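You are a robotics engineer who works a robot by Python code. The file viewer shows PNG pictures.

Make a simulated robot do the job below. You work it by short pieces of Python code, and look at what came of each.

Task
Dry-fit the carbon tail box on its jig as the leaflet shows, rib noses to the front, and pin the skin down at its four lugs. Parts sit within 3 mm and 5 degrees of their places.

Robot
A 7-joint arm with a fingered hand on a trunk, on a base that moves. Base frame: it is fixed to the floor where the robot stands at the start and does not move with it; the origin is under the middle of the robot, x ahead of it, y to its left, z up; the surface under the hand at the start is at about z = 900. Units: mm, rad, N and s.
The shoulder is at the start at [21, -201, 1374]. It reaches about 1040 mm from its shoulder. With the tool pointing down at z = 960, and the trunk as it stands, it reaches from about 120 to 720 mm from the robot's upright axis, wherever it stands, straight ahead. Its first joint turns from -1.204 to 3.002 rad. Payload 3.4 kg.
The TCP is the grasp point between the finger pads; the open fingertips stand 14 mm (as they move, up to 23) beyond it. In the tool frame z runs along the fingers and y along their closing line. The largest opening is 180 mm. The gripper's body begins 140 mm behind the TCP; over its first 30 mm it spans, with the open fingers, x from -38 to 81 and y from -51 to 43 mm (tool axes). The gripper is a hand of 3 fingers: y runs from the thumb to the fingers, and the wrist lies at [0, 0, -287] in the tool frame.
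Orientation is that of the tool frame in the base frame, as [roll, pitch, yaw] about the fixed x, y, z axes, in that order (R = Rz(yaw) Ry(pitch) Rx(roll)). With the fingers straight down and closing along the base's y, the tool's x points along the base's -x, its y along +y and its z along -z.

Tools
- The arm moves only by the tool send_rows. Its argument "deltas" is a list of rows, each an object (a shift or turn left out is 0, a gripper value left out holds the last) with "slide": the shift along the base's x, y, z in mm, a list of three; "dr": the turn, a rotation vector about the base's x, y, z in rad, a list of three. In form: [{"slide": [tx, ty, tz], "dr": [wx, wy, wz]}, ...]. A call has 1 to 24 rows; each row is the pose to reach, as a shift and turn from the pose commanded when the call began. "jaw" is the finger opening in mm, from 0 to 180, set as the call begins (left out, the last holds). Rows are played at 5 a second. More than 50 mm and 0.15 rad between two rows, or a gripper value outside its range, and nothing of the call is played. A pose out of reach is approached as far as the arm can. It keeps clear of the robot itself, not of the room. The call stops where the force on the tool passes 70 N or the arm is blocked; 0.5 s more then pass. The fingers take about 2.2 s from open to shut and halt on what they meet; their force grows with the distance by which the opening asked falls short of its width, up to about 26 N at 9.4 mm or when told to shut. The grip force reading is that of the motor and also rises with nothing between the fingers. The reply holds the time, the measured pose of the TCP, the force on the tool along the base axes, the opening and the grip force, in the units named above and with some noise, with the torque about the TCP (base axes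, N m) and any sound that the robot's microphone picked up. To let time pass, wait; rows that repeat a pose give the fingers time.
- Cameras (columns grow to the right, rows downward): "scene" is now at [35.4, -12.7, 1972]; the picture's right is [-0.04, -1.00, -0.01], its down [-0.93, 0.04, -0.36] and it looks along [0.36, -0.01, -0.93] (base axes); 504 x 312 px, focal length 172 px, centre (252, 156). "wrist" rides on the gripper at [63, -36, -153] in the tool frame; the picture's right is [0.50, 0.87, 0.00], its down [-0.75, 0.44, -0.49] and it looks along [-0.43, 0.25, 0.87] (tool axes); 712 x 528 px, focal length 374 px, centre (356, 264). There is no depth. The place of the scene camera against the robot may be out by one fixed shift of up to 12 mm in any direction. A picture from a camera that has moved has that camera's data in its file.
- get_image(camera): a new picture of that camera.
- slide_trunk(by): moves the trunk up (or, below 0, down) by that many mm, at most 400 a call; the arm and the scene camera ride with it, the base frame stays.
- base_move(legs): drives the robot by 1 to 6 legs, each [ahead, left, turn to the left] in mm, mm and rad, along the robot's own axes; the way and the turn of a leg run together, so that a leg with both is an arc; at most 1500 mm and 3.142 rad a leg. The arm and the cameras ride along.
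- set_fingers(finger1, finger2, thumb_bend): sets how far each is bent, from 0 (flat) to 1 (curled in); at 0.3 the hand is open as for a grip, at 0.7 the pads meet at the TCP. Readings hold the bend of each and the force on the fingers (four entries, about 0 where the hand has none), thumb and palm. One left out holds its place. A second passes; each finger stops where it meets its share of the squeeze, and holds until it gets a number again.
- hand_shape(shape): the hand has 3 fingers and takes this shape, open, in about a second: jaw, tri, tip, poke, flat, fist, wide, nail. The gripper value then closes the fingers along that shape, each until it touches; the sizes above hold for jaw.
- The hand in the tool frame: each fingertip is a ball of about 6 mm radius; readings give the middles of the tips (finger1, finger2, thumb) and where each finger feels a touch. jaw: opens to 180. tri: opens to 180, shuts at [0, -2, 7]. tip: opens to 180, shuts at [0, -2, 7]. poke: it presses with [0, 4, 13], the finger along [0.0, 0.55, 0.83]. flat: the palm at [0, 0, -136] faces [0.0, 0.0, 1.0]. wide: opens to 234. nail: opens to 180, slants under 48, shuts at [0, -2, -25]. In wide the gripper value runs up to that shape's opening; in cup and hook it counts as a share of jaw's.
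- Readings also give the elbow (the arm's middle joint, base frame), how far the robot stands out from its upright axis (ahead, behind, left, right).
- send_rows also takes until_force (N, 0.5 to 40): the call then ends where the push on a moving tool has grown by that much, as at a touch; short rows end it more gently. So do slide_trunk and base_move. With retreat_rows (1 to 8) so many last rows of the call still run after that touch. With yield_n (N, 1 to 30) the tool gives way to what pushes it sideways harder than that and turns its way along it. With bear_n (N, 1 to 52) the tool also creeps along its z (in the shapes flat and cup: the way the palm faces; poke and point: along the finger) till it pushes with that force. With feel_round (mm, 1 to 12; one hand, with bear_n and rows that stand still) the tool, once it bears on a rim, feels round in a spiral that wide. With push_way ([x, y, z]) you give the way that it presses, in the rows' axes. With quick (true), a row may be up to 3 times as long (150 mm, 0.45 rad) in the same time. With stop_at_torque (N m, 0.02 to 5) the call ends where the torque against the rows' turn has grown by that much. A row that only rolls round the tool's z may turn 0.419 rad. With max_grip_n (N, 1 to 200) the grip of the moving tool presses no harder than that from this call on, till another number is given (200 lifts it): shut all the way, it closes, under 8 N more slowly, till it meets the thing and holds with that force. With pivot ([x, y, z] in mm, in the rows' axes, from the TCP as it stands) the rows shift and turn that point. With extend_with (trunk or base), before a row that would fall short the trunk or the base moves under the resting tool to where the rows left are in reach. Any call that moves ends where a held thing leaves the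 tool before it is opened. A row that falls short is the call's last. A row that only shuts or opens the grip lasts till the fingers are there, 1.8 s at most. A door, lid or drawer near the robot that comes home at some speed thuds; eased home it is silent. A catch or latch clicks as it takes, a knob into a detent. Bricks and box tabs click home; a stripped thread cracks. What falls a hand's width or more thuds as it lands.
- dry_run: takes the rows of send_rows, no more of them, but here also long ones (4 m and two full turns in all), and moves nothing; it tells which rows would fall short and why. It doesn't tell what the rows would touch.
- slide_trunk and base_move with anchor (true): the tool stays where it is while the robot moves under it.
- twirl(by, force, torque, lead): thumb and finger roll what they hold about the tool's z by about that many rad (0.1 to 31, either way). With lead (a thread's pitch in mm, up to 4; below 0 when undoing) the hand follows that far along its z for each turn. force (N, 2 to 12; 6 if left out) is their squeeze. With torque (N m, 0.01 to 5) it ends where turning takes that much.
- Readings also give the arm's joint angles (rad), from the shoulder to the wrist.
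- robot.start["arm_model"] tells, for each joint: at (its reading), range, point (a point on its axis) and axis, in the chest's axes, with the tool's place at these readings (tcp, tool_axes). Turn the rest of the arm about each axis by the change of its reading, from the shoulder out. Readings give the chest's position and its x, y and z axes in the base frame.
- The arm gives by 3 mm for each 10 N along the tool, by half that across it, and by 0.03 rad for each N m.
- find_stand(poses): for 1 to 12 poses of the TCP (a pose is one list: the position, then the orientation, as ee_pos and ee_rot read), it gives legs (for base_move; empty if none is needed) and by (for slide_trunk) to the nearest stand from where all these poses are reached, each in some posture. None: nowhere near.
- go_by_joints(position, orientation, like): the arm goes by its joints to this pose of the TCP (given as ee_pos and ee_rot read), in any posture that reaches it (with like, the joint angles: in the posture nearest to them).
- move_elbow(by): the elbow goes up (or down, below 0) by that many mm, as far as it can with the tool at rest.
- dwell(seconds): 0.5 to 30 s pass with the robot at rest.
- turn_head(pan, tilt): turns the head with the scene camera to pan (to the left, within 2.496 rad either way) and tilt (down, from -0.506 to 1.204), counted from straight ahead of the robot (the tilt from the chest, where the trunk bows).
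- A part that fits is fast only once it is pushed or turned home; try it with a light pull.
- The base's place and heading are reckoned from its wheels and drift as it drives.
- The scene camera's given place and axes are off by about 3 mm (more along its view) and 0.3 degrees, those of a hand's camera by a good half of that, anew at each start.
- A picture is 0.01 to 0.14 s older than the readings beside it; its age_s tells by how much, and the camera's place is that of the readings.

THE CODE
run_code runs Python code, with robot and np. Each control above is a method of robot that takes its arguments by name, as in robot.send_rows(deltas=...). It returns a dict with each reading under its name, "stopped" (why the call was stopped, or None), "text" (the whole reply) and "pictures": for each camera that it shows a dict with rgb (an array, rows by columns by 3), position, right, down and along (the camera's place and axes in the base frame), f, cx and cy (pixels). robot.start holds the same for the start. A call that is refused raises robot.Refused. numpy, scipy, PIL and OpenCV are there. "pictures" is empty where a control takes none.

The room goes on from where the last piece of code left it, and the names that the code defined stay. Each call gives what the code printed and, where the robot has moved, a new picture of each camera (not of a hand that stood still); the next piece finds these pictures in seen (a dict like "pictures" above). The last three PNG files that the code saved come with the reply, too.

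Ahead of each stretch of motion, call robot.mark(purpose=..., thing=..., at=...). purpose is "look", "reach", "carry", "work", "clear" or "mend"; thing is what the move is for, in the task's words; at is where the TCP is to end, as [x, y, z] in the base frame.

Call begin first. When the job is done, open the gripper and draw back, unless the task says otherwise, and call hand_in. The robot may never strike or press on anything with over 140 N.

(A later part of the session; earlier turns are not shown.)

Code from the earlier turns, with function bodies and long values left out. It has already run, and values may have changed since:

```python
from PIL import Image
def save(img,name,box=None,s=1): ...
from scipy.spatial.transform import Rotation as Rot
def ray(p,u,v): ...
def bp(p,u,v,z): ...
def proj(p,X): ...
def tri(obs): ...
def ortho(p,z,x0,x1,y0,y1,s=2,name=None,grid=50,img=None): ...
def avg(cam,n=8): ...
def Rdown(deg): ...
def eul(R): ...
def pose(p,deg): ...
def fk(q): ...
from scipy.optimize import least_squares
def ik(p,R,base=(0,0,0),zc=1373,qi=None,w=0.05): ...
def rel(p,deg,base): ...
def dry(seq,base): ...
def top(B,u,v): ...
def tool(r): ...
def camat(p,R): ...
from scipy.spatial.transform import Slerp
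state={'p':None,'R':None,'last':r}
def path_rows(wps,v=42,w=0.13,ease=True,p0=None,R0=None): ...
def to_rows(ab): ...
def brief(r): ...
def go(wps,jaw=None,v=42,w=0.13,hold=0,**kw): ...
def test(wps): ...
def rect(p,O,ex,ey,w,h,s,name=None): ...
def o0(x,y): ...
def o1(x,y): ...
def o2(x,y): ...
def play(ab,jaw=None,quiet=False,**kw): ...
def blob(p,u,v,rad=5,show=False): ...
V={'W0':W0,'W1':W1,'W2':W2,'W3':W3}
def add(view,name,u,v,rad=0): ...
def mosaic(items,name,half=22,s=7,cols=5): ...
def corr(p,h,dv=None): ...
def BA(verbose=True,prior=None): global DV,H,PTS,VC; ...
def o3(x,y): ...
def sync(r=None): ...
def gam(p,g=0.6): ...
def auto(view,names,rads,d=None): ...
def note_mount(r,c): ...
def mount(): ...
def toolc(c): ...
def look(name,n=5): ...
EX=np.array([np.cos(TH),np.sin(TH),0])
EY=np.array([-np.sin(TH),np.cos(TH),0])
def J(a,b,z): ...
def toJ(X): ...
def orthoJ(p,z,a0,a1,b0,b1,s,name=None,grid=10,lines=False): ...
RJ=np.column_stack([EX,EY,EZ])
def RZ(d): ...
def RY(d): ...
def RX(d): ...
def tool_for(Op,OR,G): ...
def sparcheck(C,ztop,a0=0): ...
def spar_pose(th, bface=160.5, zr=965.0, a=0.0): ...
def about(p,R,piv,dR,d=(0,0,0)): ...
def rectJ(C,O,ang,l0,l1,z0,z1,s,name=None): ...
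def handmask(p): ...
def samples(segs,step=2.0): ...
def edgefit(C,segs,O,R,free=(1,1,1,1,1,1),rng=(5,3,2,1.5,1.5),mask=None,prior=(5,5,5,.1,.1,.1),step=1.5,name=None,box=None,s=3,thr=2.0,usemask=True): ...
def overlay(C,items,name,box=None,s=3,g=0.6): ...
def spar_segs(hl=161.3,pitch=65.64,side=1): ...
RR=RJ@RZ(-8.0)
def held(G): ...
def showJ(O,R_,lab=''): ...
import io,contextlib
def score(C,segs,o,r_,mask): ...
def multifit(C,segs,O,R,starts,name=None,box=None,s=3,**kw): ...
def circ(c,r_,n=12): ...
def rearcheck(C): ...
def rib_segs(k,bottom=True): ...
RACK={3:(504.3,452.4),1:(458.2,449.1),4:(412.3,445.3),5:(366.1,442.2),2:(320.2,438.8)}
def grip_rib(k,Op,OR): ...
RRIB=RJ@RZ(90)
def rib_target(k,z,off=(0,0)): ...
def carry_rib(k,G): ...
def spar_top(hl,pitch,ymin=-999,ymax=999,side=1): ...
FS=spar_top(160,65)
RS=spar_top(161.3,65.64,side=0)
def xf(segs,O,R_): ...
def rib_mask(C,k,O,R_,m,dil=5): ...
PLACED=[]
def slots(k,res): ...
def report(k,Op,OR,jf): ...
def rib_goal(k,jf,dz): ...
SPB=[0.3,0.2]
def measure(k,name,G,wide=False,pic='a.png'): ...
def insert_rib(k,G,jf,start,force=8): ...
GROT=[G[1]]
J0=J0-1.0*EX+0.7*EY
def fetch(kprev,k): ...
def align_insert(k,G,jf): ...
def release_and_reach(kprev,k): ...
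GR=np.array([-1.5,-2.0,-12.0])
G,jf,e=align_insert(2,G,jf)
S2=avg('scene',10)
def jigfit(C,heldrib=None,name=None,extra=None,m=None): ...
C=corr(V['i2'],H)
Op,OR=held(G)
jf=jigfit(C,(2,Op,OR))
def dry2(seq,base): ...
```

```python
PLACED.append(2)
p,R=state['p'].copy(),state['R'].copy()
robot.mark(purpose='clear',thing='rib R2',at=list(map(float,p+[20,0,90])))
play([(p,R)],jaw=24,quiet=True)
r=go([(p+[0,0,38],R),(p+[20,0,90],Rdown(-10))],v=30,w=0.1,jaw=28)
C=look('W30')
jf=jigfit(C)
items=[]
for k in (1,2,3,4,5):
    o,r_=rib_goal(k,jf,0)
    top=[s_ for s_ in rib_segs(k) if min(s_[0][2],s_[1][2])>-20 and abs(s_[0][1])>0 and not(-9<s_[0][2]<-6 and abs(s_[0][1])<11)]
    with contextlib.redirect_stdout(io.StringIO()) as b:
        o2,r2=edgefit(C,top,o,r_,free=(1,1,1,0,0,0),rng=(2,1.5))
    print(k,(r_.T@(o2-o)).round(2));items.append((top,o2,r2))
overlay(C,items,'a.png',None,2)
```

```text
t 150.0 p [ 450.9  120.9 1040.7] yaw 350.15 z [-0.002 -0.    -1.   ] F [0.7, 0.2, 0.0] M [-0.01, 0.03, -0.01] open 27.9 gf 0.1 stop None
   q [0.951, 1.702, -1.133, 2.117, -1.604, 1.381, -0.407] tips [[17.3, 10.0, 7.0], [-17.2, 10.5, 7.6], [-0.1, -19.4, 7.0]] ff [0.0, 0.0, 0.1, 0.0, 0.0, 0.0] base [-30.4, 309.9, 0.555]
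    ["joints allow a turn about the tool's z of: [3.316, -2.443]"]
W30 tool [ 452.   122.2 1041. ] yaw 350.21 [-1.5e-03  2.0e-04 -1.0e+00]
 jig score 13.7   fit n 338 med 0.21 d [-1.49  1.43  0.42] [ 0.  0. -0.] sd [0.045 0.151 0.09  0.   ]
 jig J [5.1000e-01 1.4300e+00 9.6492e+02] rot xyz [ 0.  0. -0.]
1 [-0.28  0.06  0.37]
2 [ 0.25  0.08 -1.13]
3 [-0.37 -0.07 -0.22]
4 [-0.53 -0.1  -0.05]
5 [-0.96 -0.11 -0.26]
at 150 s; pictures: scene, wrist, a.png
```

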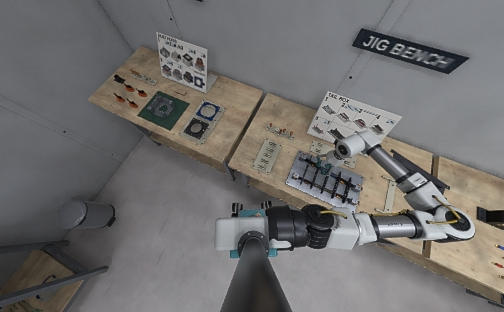

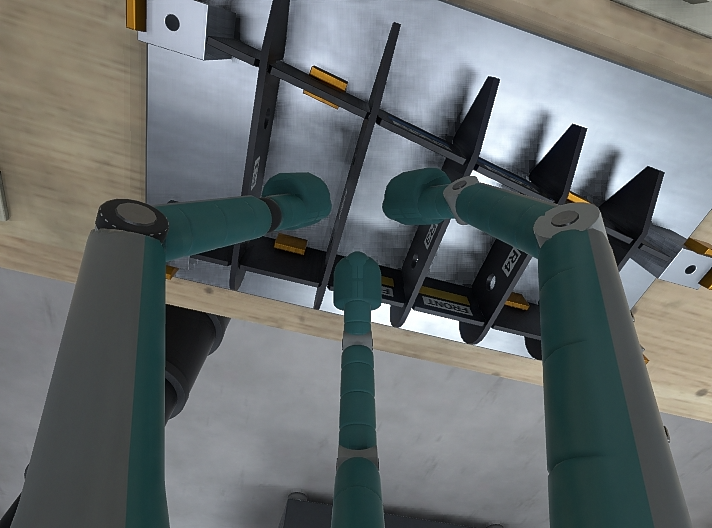

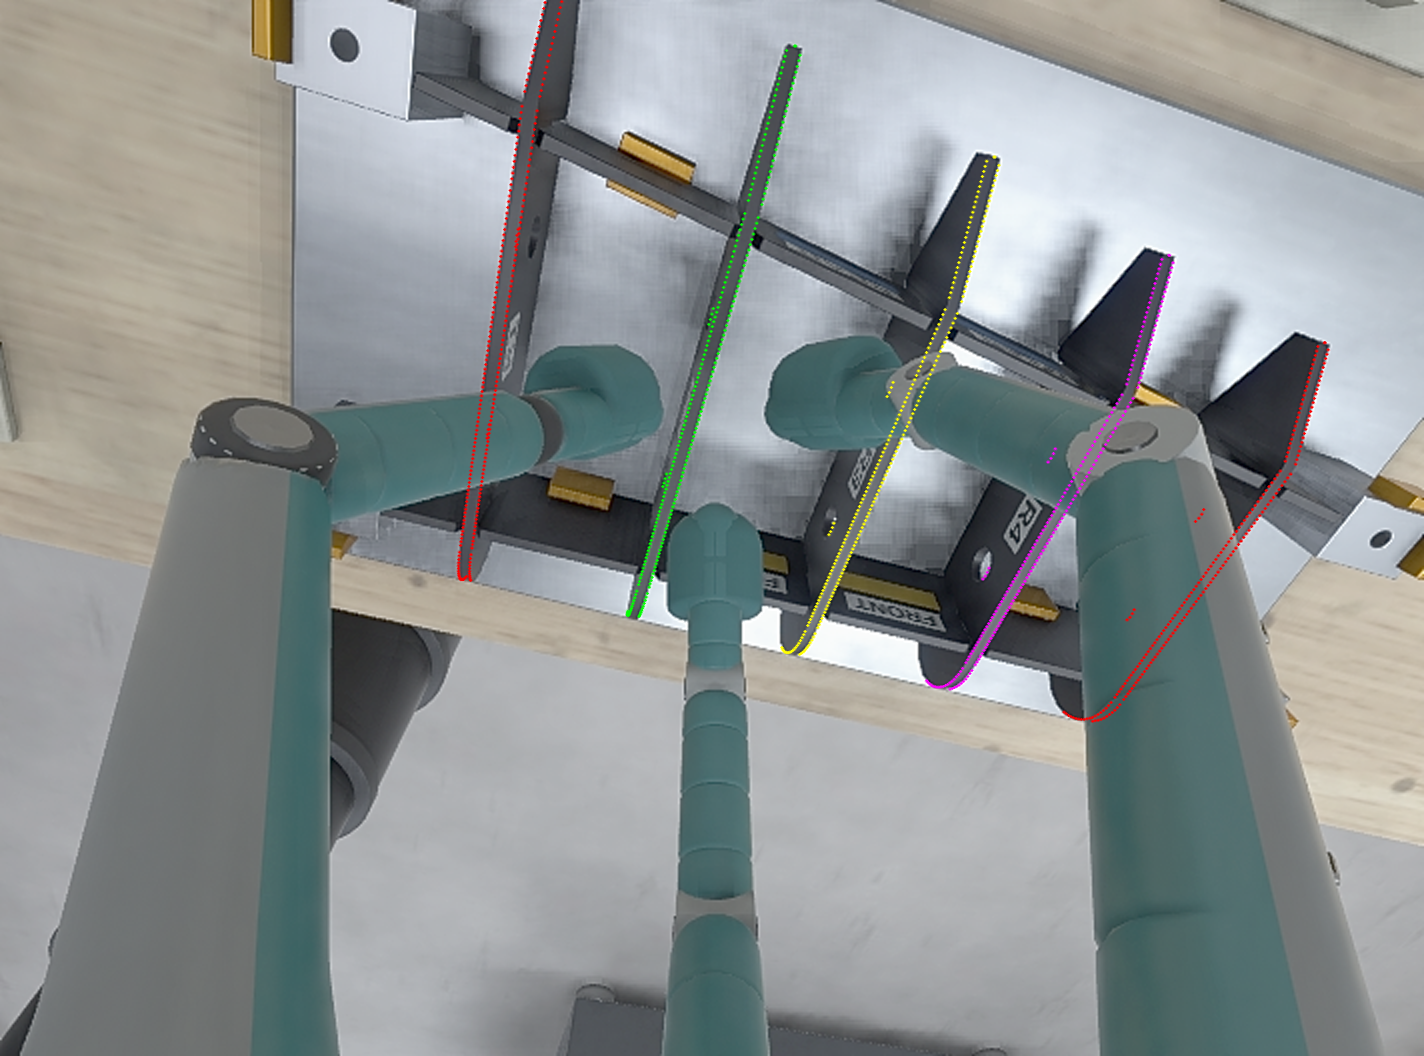

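```python
def drive(to,h=None):
    bx,by,bh=state['last']['robot x, y, heading']
    d=Rot.from_euler('z',-bh).as_matrix()@np.array([to[0]-bx,to[1]-by,0])
    r=robot.base_move(legs=[[float(d[0]),float(d[1]),0.0]]);state['last']=r;brief(r);sync(r);return r
robot.mark(purpose='reach',thing='skin',at=[762,-447,912])
r=drive((-22,-150))
C=look('W31');S3=avg('scene',10)
ortho(S3,903,600,950,-750,-200,2.6,'a.png');
test([((640,-420,1040),Rdown(300)),((760,-447,985),Rdown(265.4)),((760,-447,912),Rdown(265.4))])
ortho(gam(VC['W0'],.7),903,680,880,-560,-230,4.4,'b.png',grid=10);
```

```text
t 152.9 p [ 456.8 -341.9 1041.8] yaw 349.29 z [ 0.001 -0.001 -1.   ] F [-0.5, 0.5, -0.2] M [-0.01, -0.02, 0.0] open 27.9 gf 0.0 stop None
   q [0.955, 1.696, -1.129, 2.124, -1.607, 1.389, -0.396] tips [[17.3, 10.0, 7.0], [-17.2, 10.5, 7.6], [-0.1, -19.4, 7.0]] ff [0.0, 0.1, 0.0, 0.1, 0.0, 0.0] base [-25.9, -148.9, 0.544]
W31 tool [ 458.2 -341.1 1041.9] yaw 349.22 [ 0.0012 -0.0025 -1.    ]
every row is in reach
at 153 s; pictures: scene, wrist, a.png, b.png
```

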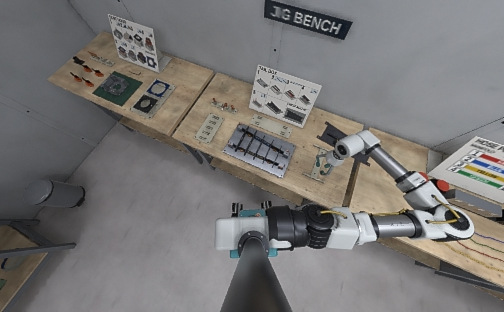

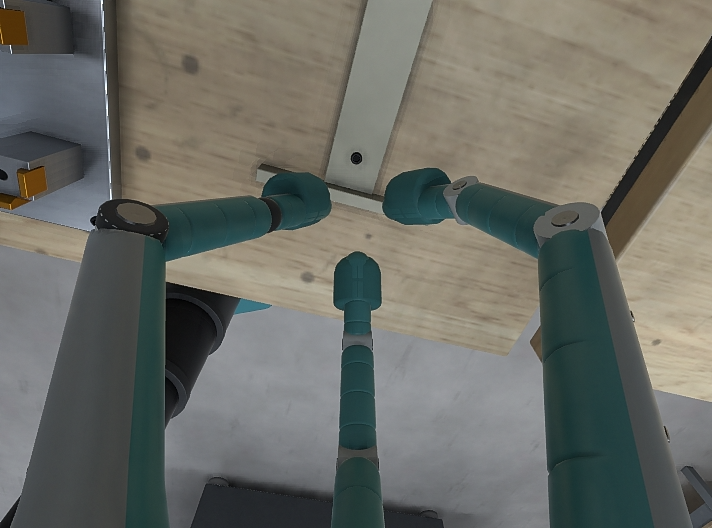

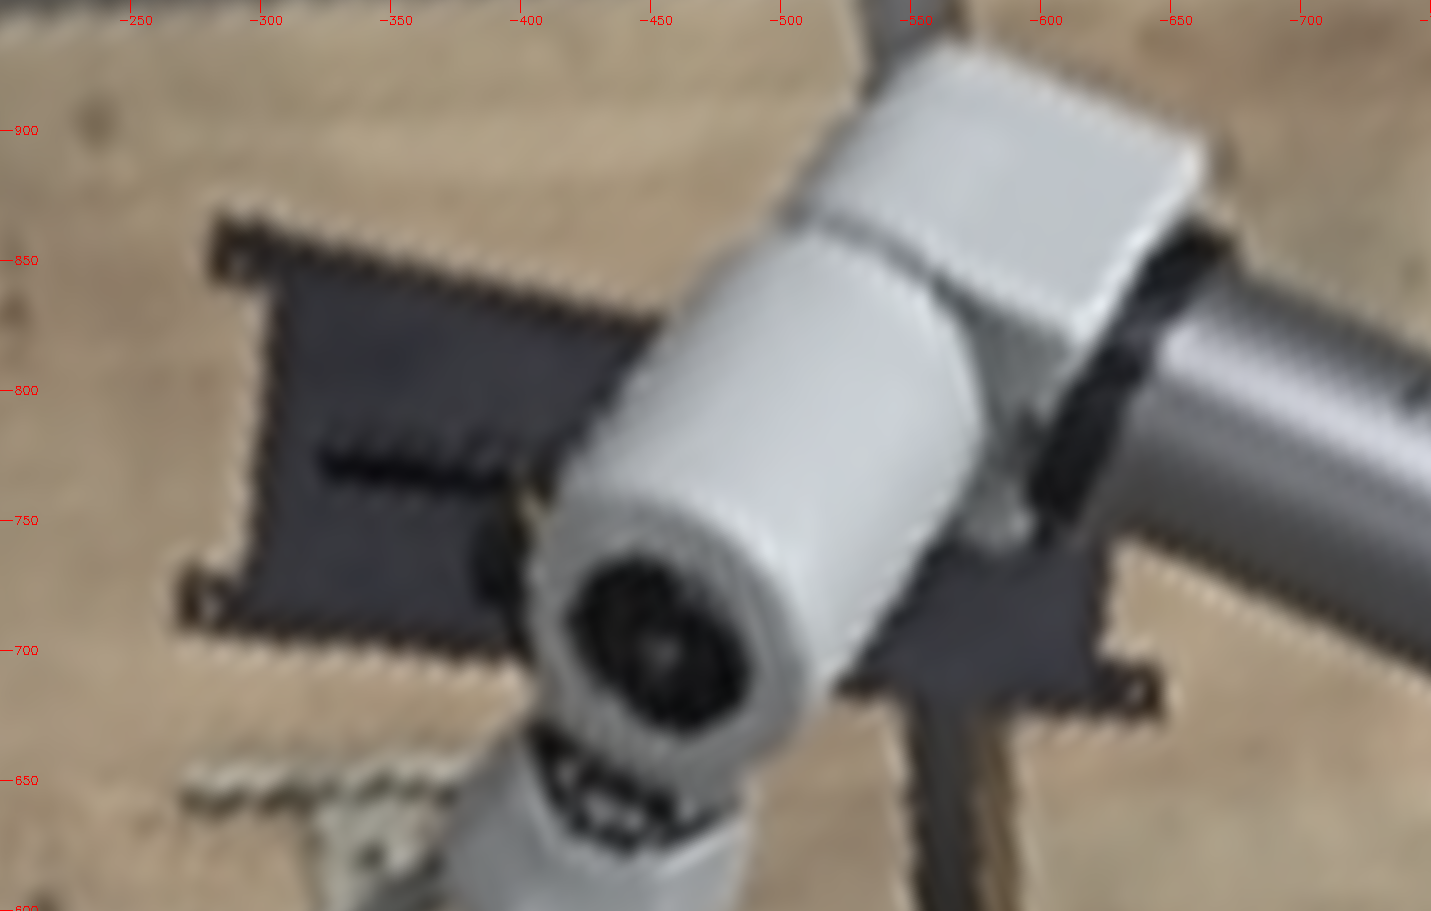

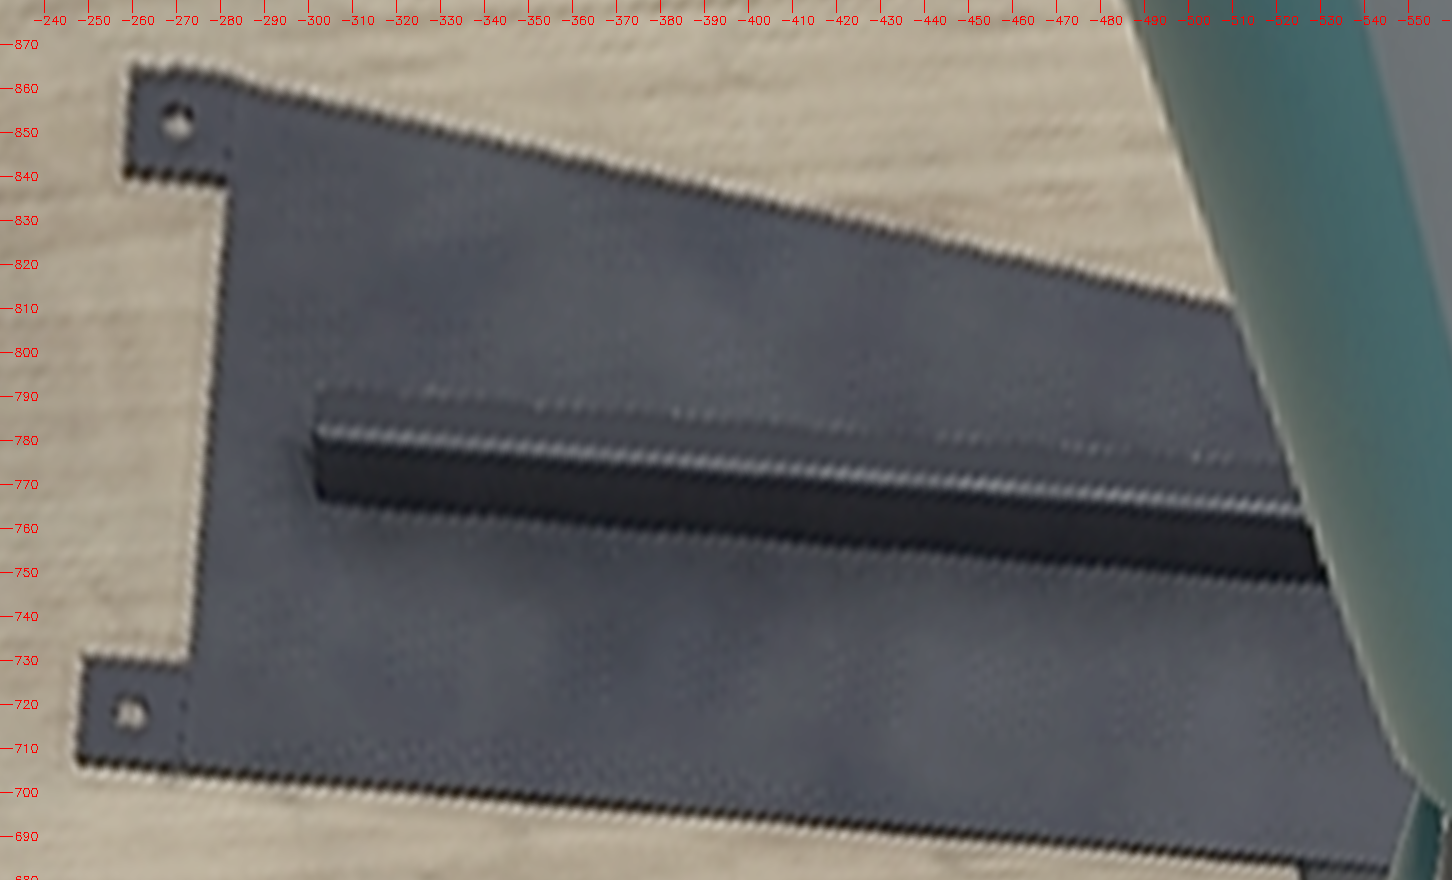

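```python
Rg=Rdown(265.5)
r=go([((640,-415,1030),Rdown(292)),((740,-442,990),Rg),((758,-446,960),Rg)],jaw=34,v=36,w=0.13,hold=1)
C=look('W32')
def skin_segs(hs=18.,hole=3.3):
    ar,al=110-178.5*np.tan(np.radians(8)),110+178.5*np.tan(np.radians(8))
    out=[(-12,-190.5),(-12,190.5),(12,190.5),(12,166.5),(al-12,166.5),(al-12,190.5),(al+12,190.5),(al+12,166.5),(ar+12,-166.5),(ar+12,-190.5),(ar-12,-190.5),(ar-12,-166.5),(12,-166.5),(12,-190.5)]
    S=[]
    for i in range(len(out)):
        a=np.array([*out[i],0.]);b=np.array([*out[(i+1)%len(out)],0.]);u=(b-a)/np.linalg.norm(b-a);S.append((tuple(a+u),tuple(b-u)))
    for c in ((0,178.5,0),(al,178.5,0),(0,-178.5,0),(ar,-178.5,0)): S+=circ(c,hole,12)
    return S
def stiff_segs(hs=18.,L=140):
    return [((50,-L,hs),(50,L,hs)),((60,-L,hs),(60,L,hs)),((60,-L,0),(60,L,0)),((51,L,hs),(59,L,hs))]
SK=skin_segs()
Os,Rs=multifit(C,SK,np.array([703.6,-449.4,903]),RZ(-4.5),[(x,y,0,0,0,0) for x in (-8,-4,0,4,8) for y in (-8,0,8)],free=(1,1,1,0,0,1),rng=(6,4,2,1.5))
print(Os.round(2),Rot.from_matrix(Rs).as_euler('xyz',degrees=True).round(2))
overlay(C,[(SK,Os,Rs),(stiff_segs(),Os,Rs)],'a.png',None,2)
```

```text
t 156.6 p [ 758.1 -448.7  958. ] yaw 265.52 z [ 0.004  0.004 -1.   ] F [-0.8, 0.1, 0.0] M [0.0, 0.02, 0.0] open 33.8 gf 0.0 stop None
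   q [1.023, 1.182, -1.04, 0.831, -1.733, 1.44, 0.223] tips [[20.1, 11.6, 7.2], [-20.2, 12.0, 6.4], [0.0, -22.2, 7.0]] ff [0.0, 0.1, 0.1, 0.0, 0.0, 0.1] base [-25.6, -149.3, 0.544]
    ["joints allow a turn about the tool's z of: [2.793, -3.142]"]
W32 tool [ 759.4 -447.9  958.6] yaw 265.45 [ 4.7e-03  6.0e-04 -1.0e+00]
scores [np.float64(14.5), np.float64(14.5), np.float64(14.5), np.float64(14.5), np.float64(12.1), np.float64(12.0)]   fit n 319 med 0.08 d [ 0.26  2.88 -0.56] [ 0.    0.   -0.69] sd [0.034 0.094 0.074 0.   ]
[ 704.08 -446.55  902.44] [ 0.    0.   -5.19]
at 157 s; pictures: scene, wrist, a.png
```

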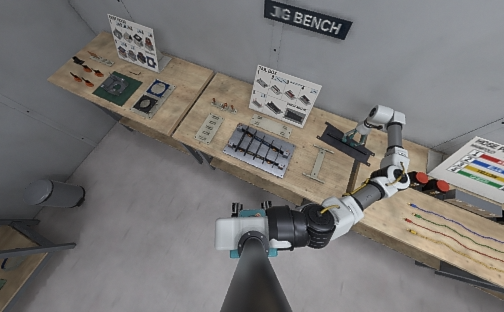

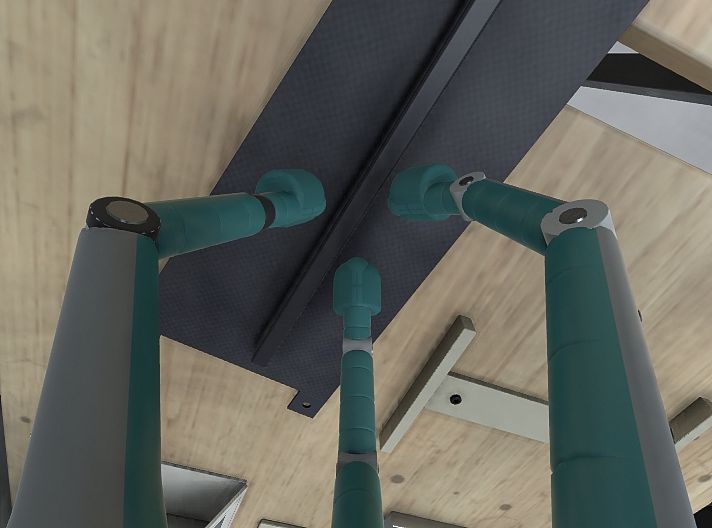

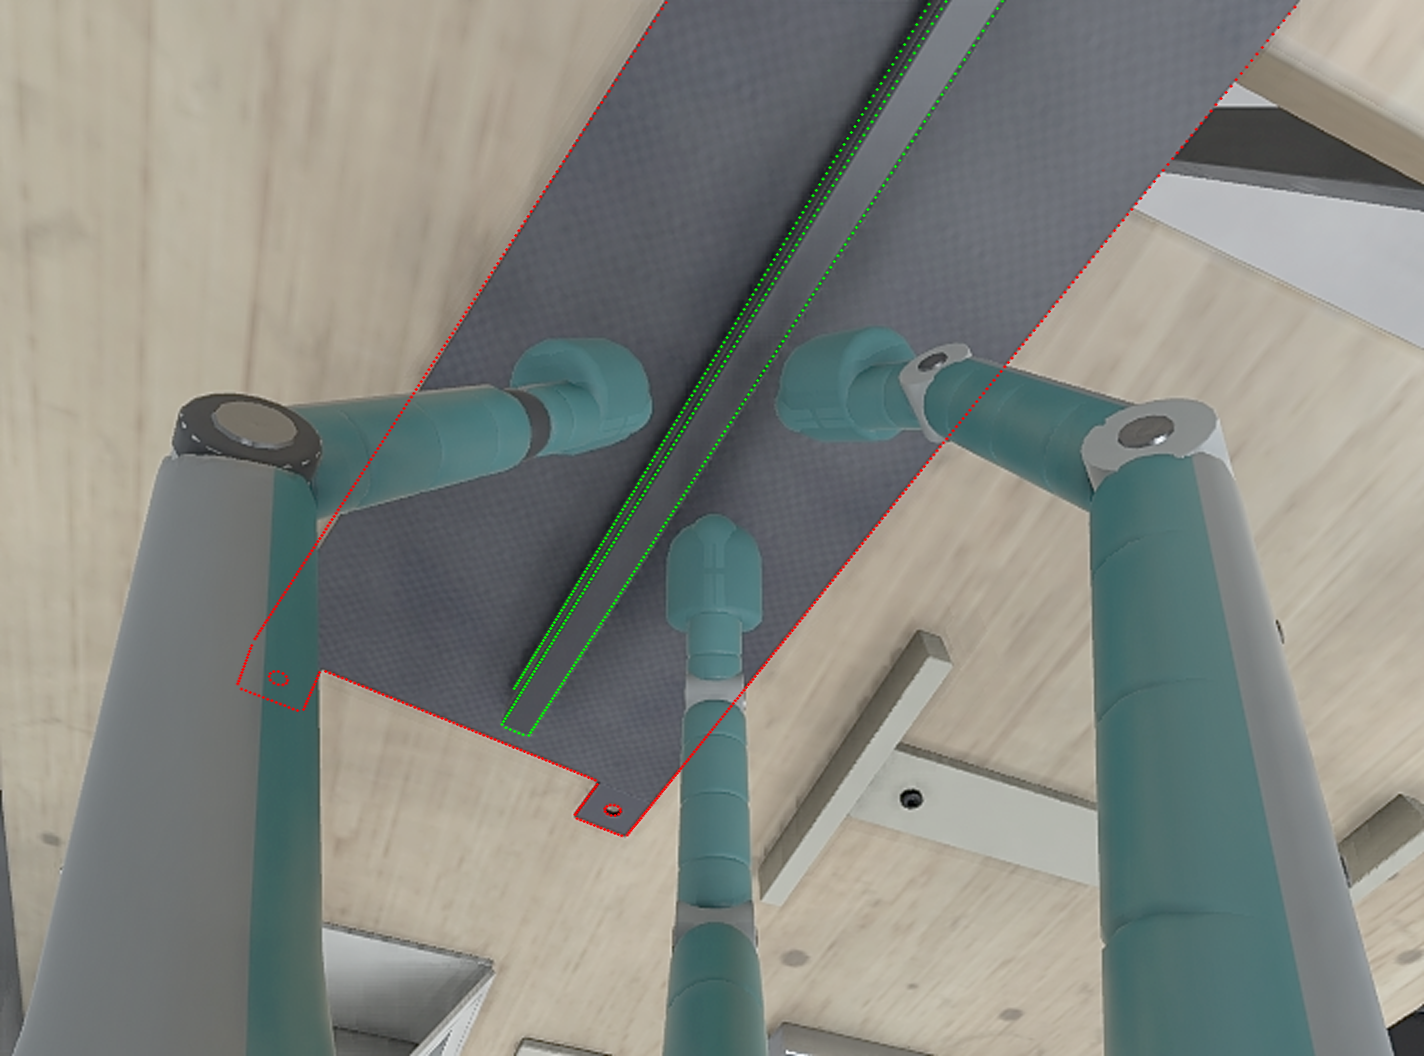

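```python
tp=Os+Rs@np.array([52.4,8,16.5]);Rg=Rdown(270+np.degrees(np.arctan2(Rs[1,0],Rs[0,0])))
print(tp)
r=go([((tp[0],tp[1],945),Rg),(tp,Rg)],v=11,jaw=40,until_force=3)
C=look('W33')
Os,Rs=multifit(C,SK,Os,Rs,[(x,y,0,0,0,0) for x in (-2,0,2) for y in (-2,2)],free=(1,1,1,0,0,1),rng=(4,2,1.5))
print('tcp in skin',Rs.T@(state['p']-Os))
```

```text
[ 756.98918021 -443.32905163  918.94267599]
t 158.7 p [ 757.4 -444.9  920.5] yaw 264.89 z [-0.002  0.002 -1.   ] F [-0.6, -0.8, 0.0] M [0.01, -0.01, 0.0] open 39.7 gf 0.1 stop None
   q [0.972, 1.143, -1.045, 0.782, -1.719, 1.377, 0.216] tips [[23.2, 11.8, 7.2], [-23.1, 13.1, 6.6], [0.1, -26.1, 6.2]] ff [0.0, 0.0, 0.1, 0.1, 0.0, 0.0] base [-25.6, -149.4, 0.544]
    ["joints allow a turn about the tool's z of: [2.793, -3.142]"]
W33 tool [ 756.8 -444.4  919.7] yaw 264.97 [-1.7e-03  6.0e-04 -1.0e+00]
scores [np.float64(13.4), np.float64(13.4), np.float64(13.4), np.float64(13.4), np.float64(11.1), np.float64(11.1)]   fit n 287 med 0.06 d [ 1.23 -2.97 -0.62] [ 0.    0.   -0.06] sd [0.033 0.088 0.058 0.   ]
tcp in skin [53.04983659  7.97603138 17.84855003]
at 159 s; pictures: scene, wrist
```

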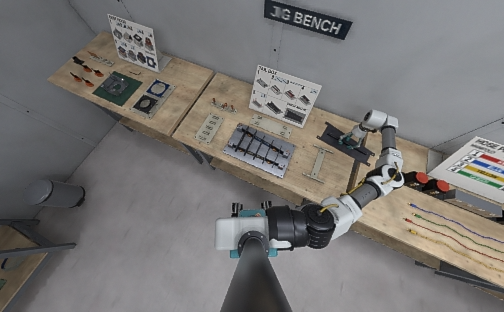

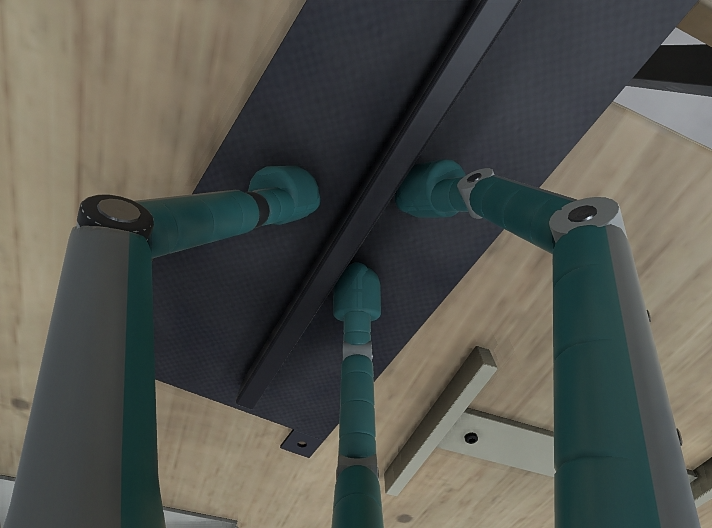

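```python
p,R=state['p'].copy(),state['R'].copy()
q=p+[0,0,-2.5]
r=play([(q,R)]*8,jaw=0)
robot.mark(purpose='carry',thing='skin',at=[430,55,982])
if 7<r['opening']<16:
    r=play([(q+[0,0,d],R) for d in (3,9,17,27,36,42,42,42)])
C=look('W34')
Gs=(R.T@(Os-q),R.T@Rs)
Os,Rs=multifit(C,SK,*held(Gs),[(0,0,0,x,y,z) for x in (-2,0,2) for y in (-3,0,3) for z in (-2,0,2)],rng=(7,4,2,1.5))
print(Os.round(2),Rot.from_matrix(Rs).as_euler('xyz',degrees=True).round(2))
overlay(C,[(SK,Os,Rs),(stiff_segs(),Os,Rs)],'a.png',None,2)
```

```text
t 160.8 p [ 756.4 -446.1  918.2] yaw 265.0 z [-0.002 -0.002 -1.   ] F [-1.2, -1.5, 5.6] M [-0.08, 0.04, -0.03] open 15.6 gf 0.2 stop None
   q [0.97, 1.138, -1.047, 0.771, -1.723, 1.375, 0.213] tips [[9.3, 7.6, 7.8], [-17.8, 9.6, 7.8], [0.0, -15.2, 7.4]] ff [7.8, 0.1, 0.0, 0.0, 1.3, 0.1] base [-25.6, -149.4, 0.544]
    ['mean force: [-1.22, -0.81, 3.66]', 'touch: [[10.2, 3.6, 13.0], -, [0.8, -10.0, 7.6]]', "joints allow a turn about the tool's z of: [2.793, -3.142]"]
t 162.6 p [ 756.9 -444.6  958.1] yaw 264.95 z [-0.     0.002 -1.   ] F [-0.6, 0.2, -2.9] M [0.03, 0.01, -0.03] open 13.0 gf 25.6 stop None
   q [1.021, 1.182, -1.04, 0.845, -1.733, 1.445, 0.246] tips [[-5.0, 7.7, 4.8], [-10.8, 3.2, 4.9], [-0.6, -11.4, 5.9]] ff [0.0, 29.6, 0.0, 0.1, 26.9, 0.0] base [-25.6, -149.3, 0.544]
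    ['mean force: [-0.12, -0.06, -2.98]', 'touch: [-, [-8.0, 2.1, 5.0], [-0.9, -9.0, 5.7]]', "joints allow a turn about the tool's z of: [2.793, -3.142]"]
W34 tool [ 756.1 -444.7  957.5] yaw 264.87 [-0.001   0.0019 -1.    ]
scores [np.float64(2.4), np.float64(2.3), np.float64(2.3), np.float64(2.3), np.float64(2.3), np.float64(2.3)]   fit n 93 med 0.42 d [-2.28 -8.38 -2.52] [ 1.12 -7.3  -0.91] sd [0.156 0.798 0.218 0.002 0.009 0.001]
[ 699.66 -455.81  939.51] [  1.32 -10.33  -6.36]
at 163 s; pictures: scene, wrist, a.png
```

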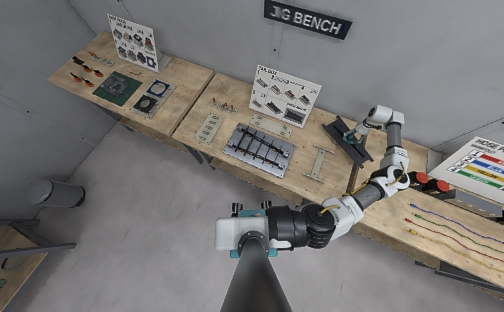

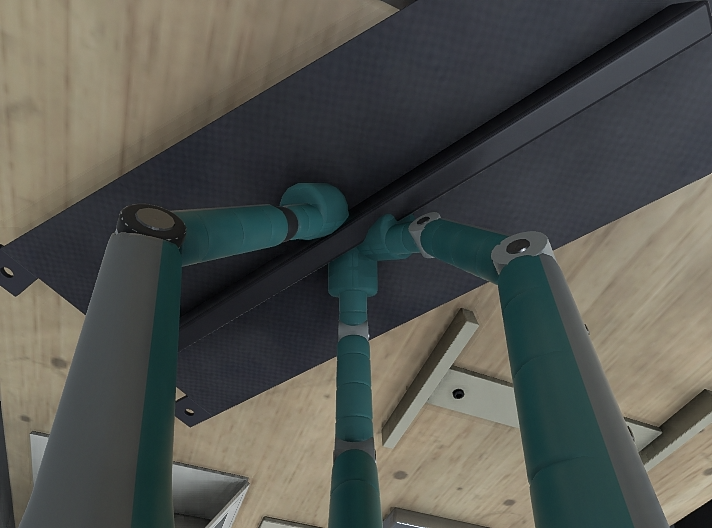

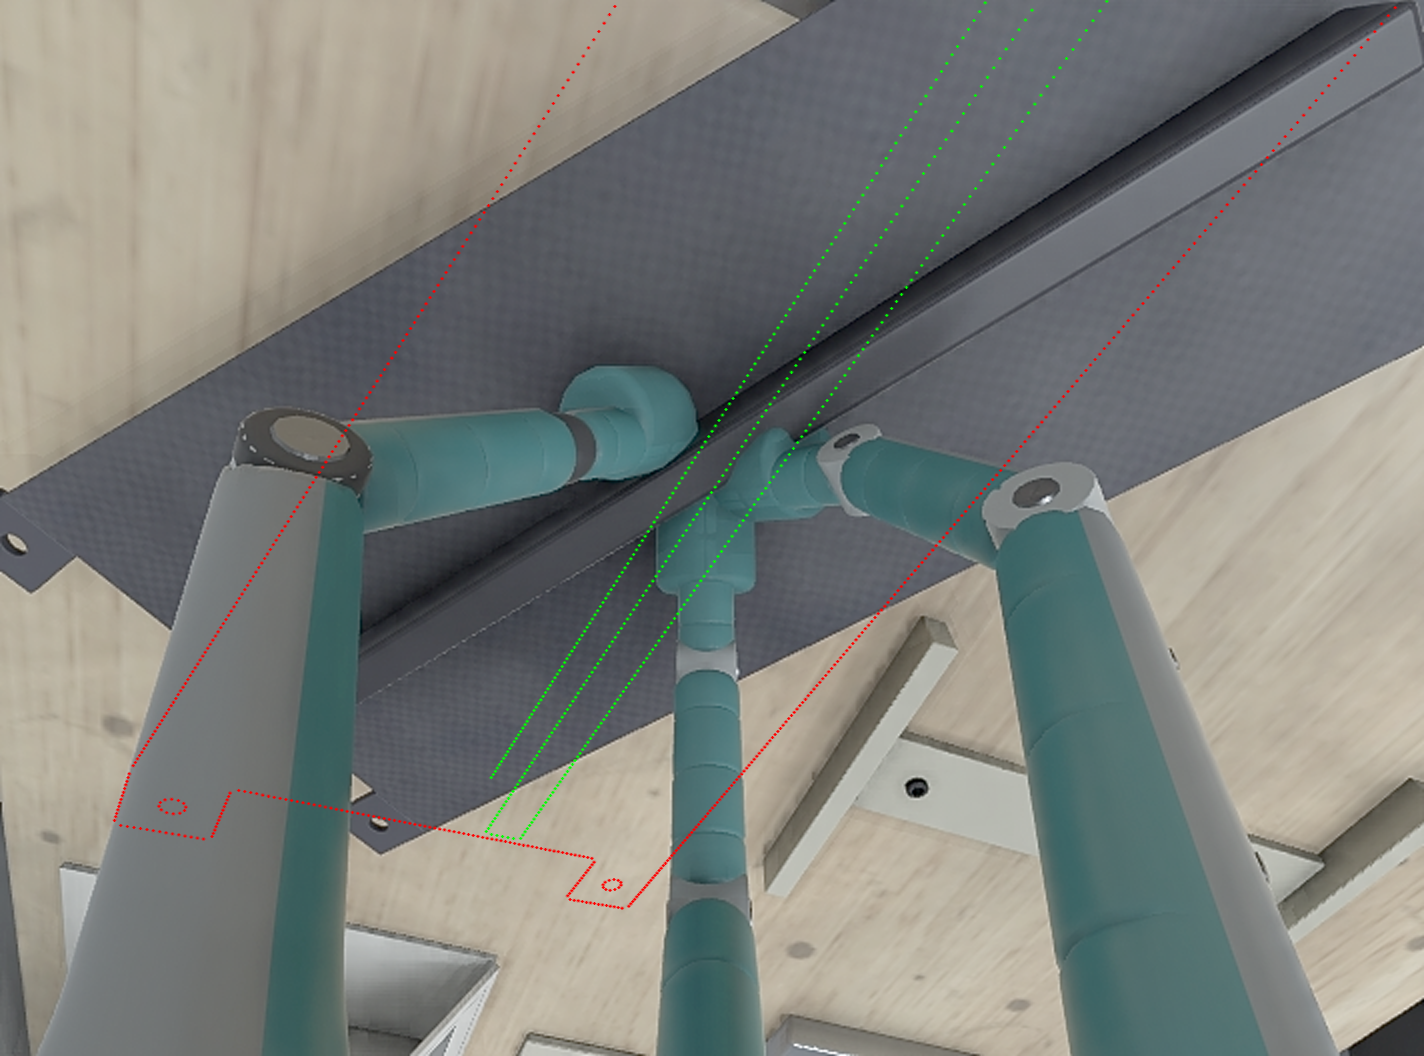

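```python
def pnp(C,pts,uvs,O,R_):
    def f(x): return np.r_[(proj(C,O+x[:3]+np.array(pts)@(Rot.from_rotvec(x[3:]).as_matrix()@R_).T)-np.array(uvs)).ravel(),x[3:5]*5]
    s_=least_squares(f,np.zeros(6));print(' pnp res',s_.fun.round(1));return O+s_.x[:3],Rot.from_rotvec(s_.x[3:]).as_matrix()@R_
al=110+178.5*np.tan(np.radians(8));ar=220-al
O0,R0=held(Gs)
O1,R1=pnp(C,[(0,178.5,0),(al,178.5,0),(-12,190.5,0),(al-12,190.5,0),(al-12,166.5,0),(60,-140,18),(50,-140,18)],np.array([(378,824),(14,544),(381,853),(31,592),(76,557),(1412,3),(1424,65)])/2,O0,RZ(-28)@R0)
Os,Rs=edgefit(C,SK+stiff_segs(),O1,R1,rng=(4,2,1.5,1.5))
print(Os.round(2),Rot.from_matrix(Rs).as_euler('xyz',degrees=True).round(2))
print('tcp in skin',Rs.T@(state['p']-Os))
for t in r['fingertips']: print((Rs.T@(state['p']+state['R']@np.array(t)-Os)).round(1))
overlay(C,[(SK,Os,Rs),(stiff_segs(),Os,Rs)],'a.png',None,2)
```

```text
pnp res [-0.1 -0.6 -0.1  0.3 -0.4  0.3  0.   0.9  0.4 -0.9 -0.1  0.2  0.2 -0.2
 -0.1  0.2]
  fit n 748 med 0.14 d [ 0.21 -0.97  1.96] [-1.04 -0.6   0.64] sd [0.017 0.101 0.038 0.    0.    0.   ]
[ 710.44 -417.48  944.  ] [ -3.6    0.5  -29.69]
tcp in skin [53.03945924 -1.89723482 13.9234617 ]
[44.  -0.2  9.2]
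[45.7  6.9  9.5]
[63.2  3.7  8.4]
at 163 s; pictures: a.png
```

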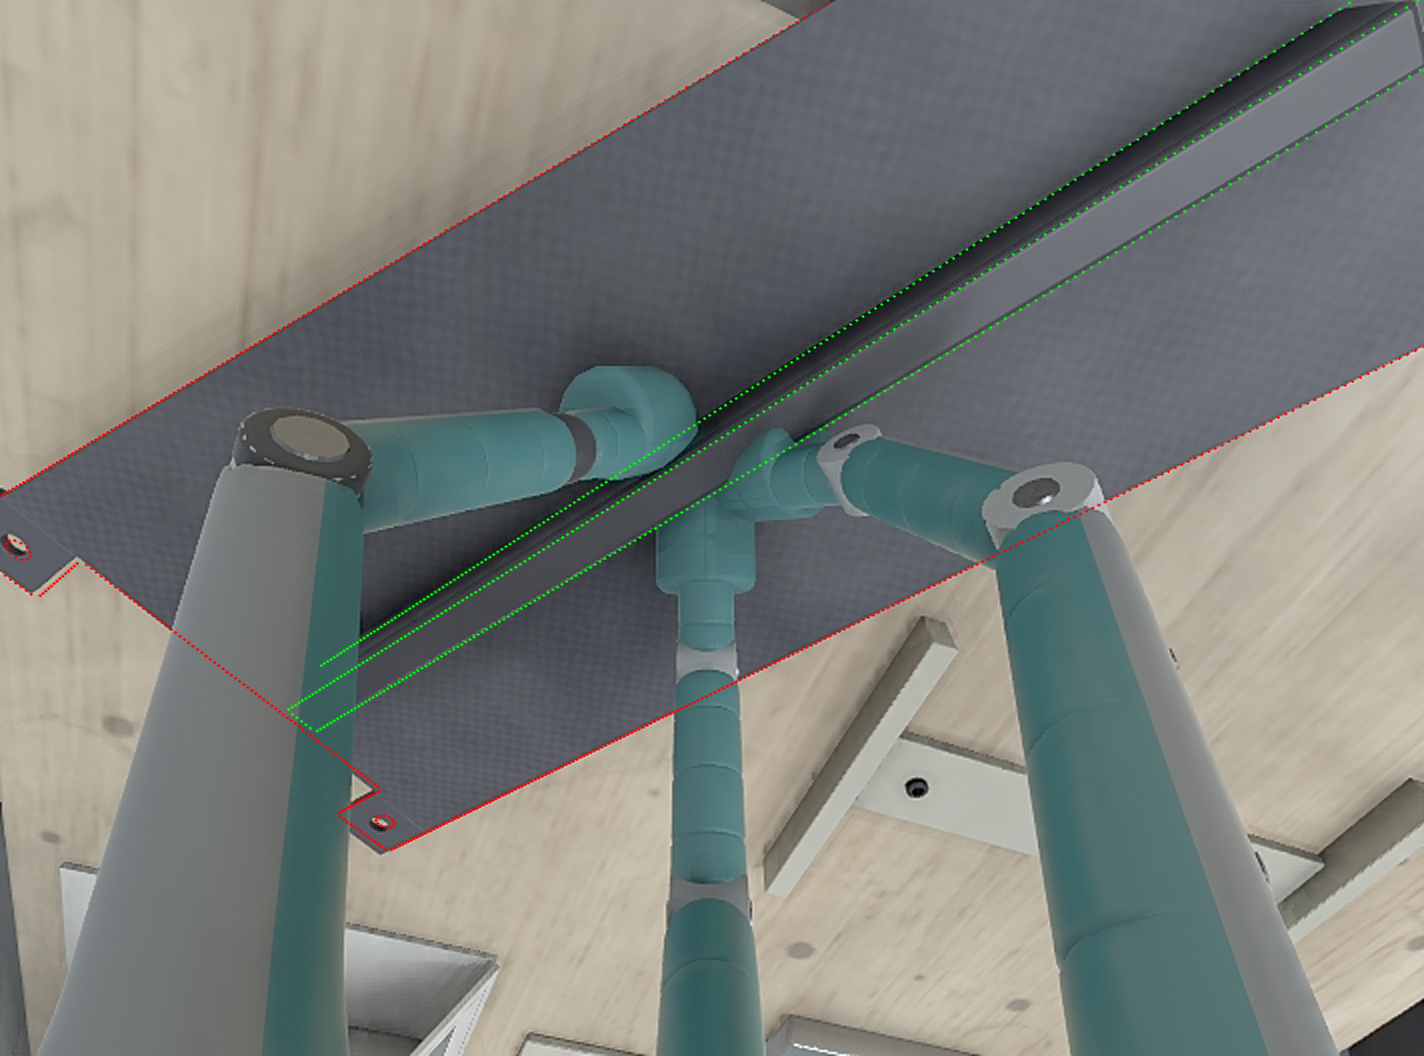

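```python
Os,Rs=edgefit(C,SK+stiff_segs()[:2],O1,R1,rng=(3,2,1.5,1.5))
print(Os.round(2),Rot.from_matrix(Rs).as_euler('xyz',degrees=True).round(2))
Gs=(state['R'].T@(Os-state['p']),state['R'].T@Rs)
J0_old,RJ_old=J0.copy(),RJ.copy()
def setJ(O,R_):
    global J0,RJ,EX,EY,RR,RRIB
    J0=np.array([O[0],O[1],0.]);RJ=RZ(np.degrees(np.arctan2(R_[1,0],R_[0,0])));EX,EY=RJ[:,0].copy(),RJ[:,1].copy();RR=RJ@RZ(-8);RRIB=RJ@RZ(90)
dR=RZ(-0.69);setJ(dR@(J0_old-[703.6,-437.4,0])+[704.1,-446.6,0],dR@RJ_old);print(J0_old,J0)
C31=corr(V['W31'],H)
o=[orthoJ(gam(C31,.7),964.5,-30,130,-230,-150,6),orthoJ(gam(corr(V['c5'],H),.7),964.5,-30,130,-230,-150,6)]
Jn=(J0.copy(),RJ.copy());setJ(J0_old,RJ_old);o[1]=orthoJ(gam(corr(V['c4'],H),.7),964.5,-30,130,-230,-150,6);o.append(orthoJ(gam(corr(V['c5'],H),.7),964.5,-30,130,-230,-150,6));setJ(*Jn)
Image.fromarray(np.hstack(o)).save('a.png')
```

```text
fit n 591 med 0.12 d [ 0.34 -0.33  2.08] [-1.   -0.22  0.67] sd [0.023 0.128 0.04  0.    0.001 0.   ]
[ 710.89 -417.    944.08] [ -3.57   0.89 -29.68]
[375.17329553  51.48398057   0.        ] [381.58448676  46.20360225   0.        ]
at 163 s; pictures: a.png
```

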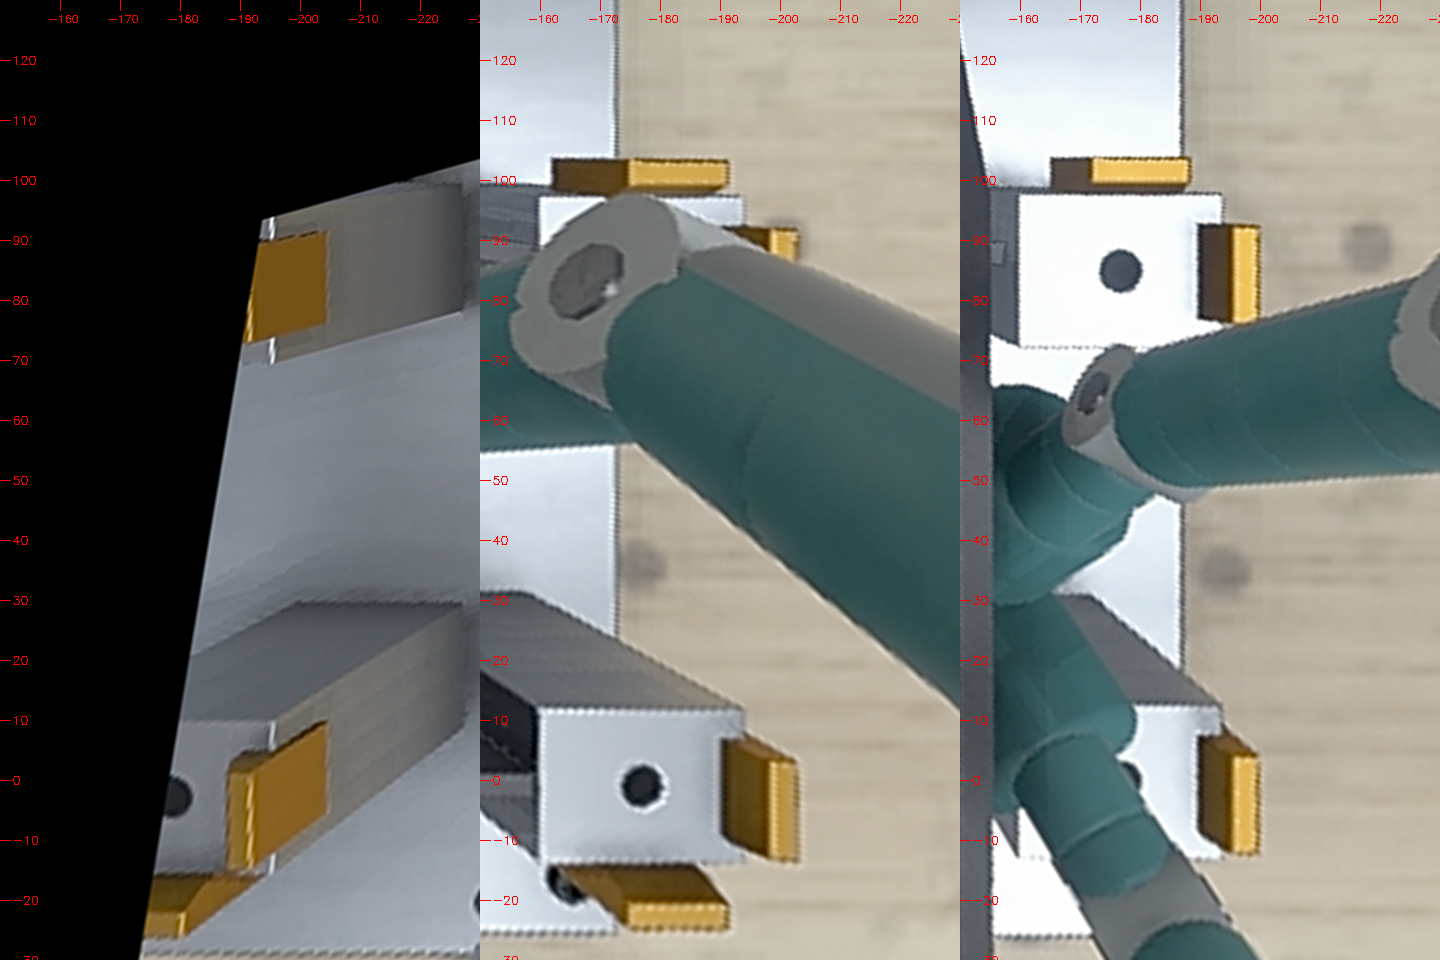

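```python
setJ(J0-2.6*EX,RJ)
p,R=state['p'].copy(),state['R'].copy()
pt,Rt=tool_for(J(0,0,1003),RJ,Gs);print(pt)
sl=Slerp([0,1],Rot.from_matrix(np.array([R,Rt])));S_=lambda g:sl(g).as_matrix()
wps=[((750,-444,985),S_(0.05)),((700,-432,1025),S_(0.25)),((600,-385,1045),S_(0.55)),((500,-280,1048),S_(0.85)),((452,-140,1045),Rt),(pt+[2,-40,16],Rt),(pt,Rt)]
test(wps)
robot.mark(purpose='carry',thing='skin',at=list(map(float,pt-[0,0,35])))
r=go(wps,v=26,w=0.05,hold=2)
C=look('W35')
Os,Rs=multifit(C,SK+stiff_segs()[:2],*held(Gs),[(0,0,0,x,0,z) for x in (-2,0,2) for z in (-1,0,1)],rng=(5,3,2,1.5));showJ(Os,Rs)
overlay(C,[(SK,Os,Rs),(stiff_segs(),Os,Rs)],'a.png',None,2)
```

```text
[ 431.84484376   46.81894055 1017.15185103]
every row is in reach
t 170.4 p [ 432.2   45.2 1017.8] yaw 298.29 z [ 0.009  0.062 -0.998] F [0.2, -0.1, -2.5] M [-0.03, -0.03, 0.01] open 10.6 gf 26.1 stop None
   q [1.152, 0.611, -1.182, 1.752, -1.904, 1.698, 1.089] tips [[-11.8, 6.1, 0.7], [-15.7, 0.5, 5.5], [-0.6, -11.4, 5.9]] ff [0.0, 40.1, 0.1, 0.0, 27.1, 0.0] base [-25.6, -149.4, 0.544]
    ['mean force: [0.03, 0.39, -2.92]', 'touch: [-, [-13.4, -0.2, 3.5], [-2.0, -8.5, 6.7]]', "joints allow a turn about the tool's z of: [2.094, -4.014]"]
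W35 tool [ 430.8   45.  1018.2] yaw 298.34 [ 0.0116  0.061  -0.9981]
scores [np.float64(2.8), np.float64(2.4), np.float64(2.4), np.float64(2.2), np.float64(2.1), np.float64(2.1)]   fit n 180 med 0.56 d [0.81 2.68 2.56] [0.13 0.82 0.1 ] sd [0.07  0.337 0.163 0.002 0.002 0.001]
 J [-3.50000e-01  6.60000e-01  1.00655e+03] rot xyz [1.93 0.71 1.28]
at 170 s; pictures: scene, wrist, a.png
```

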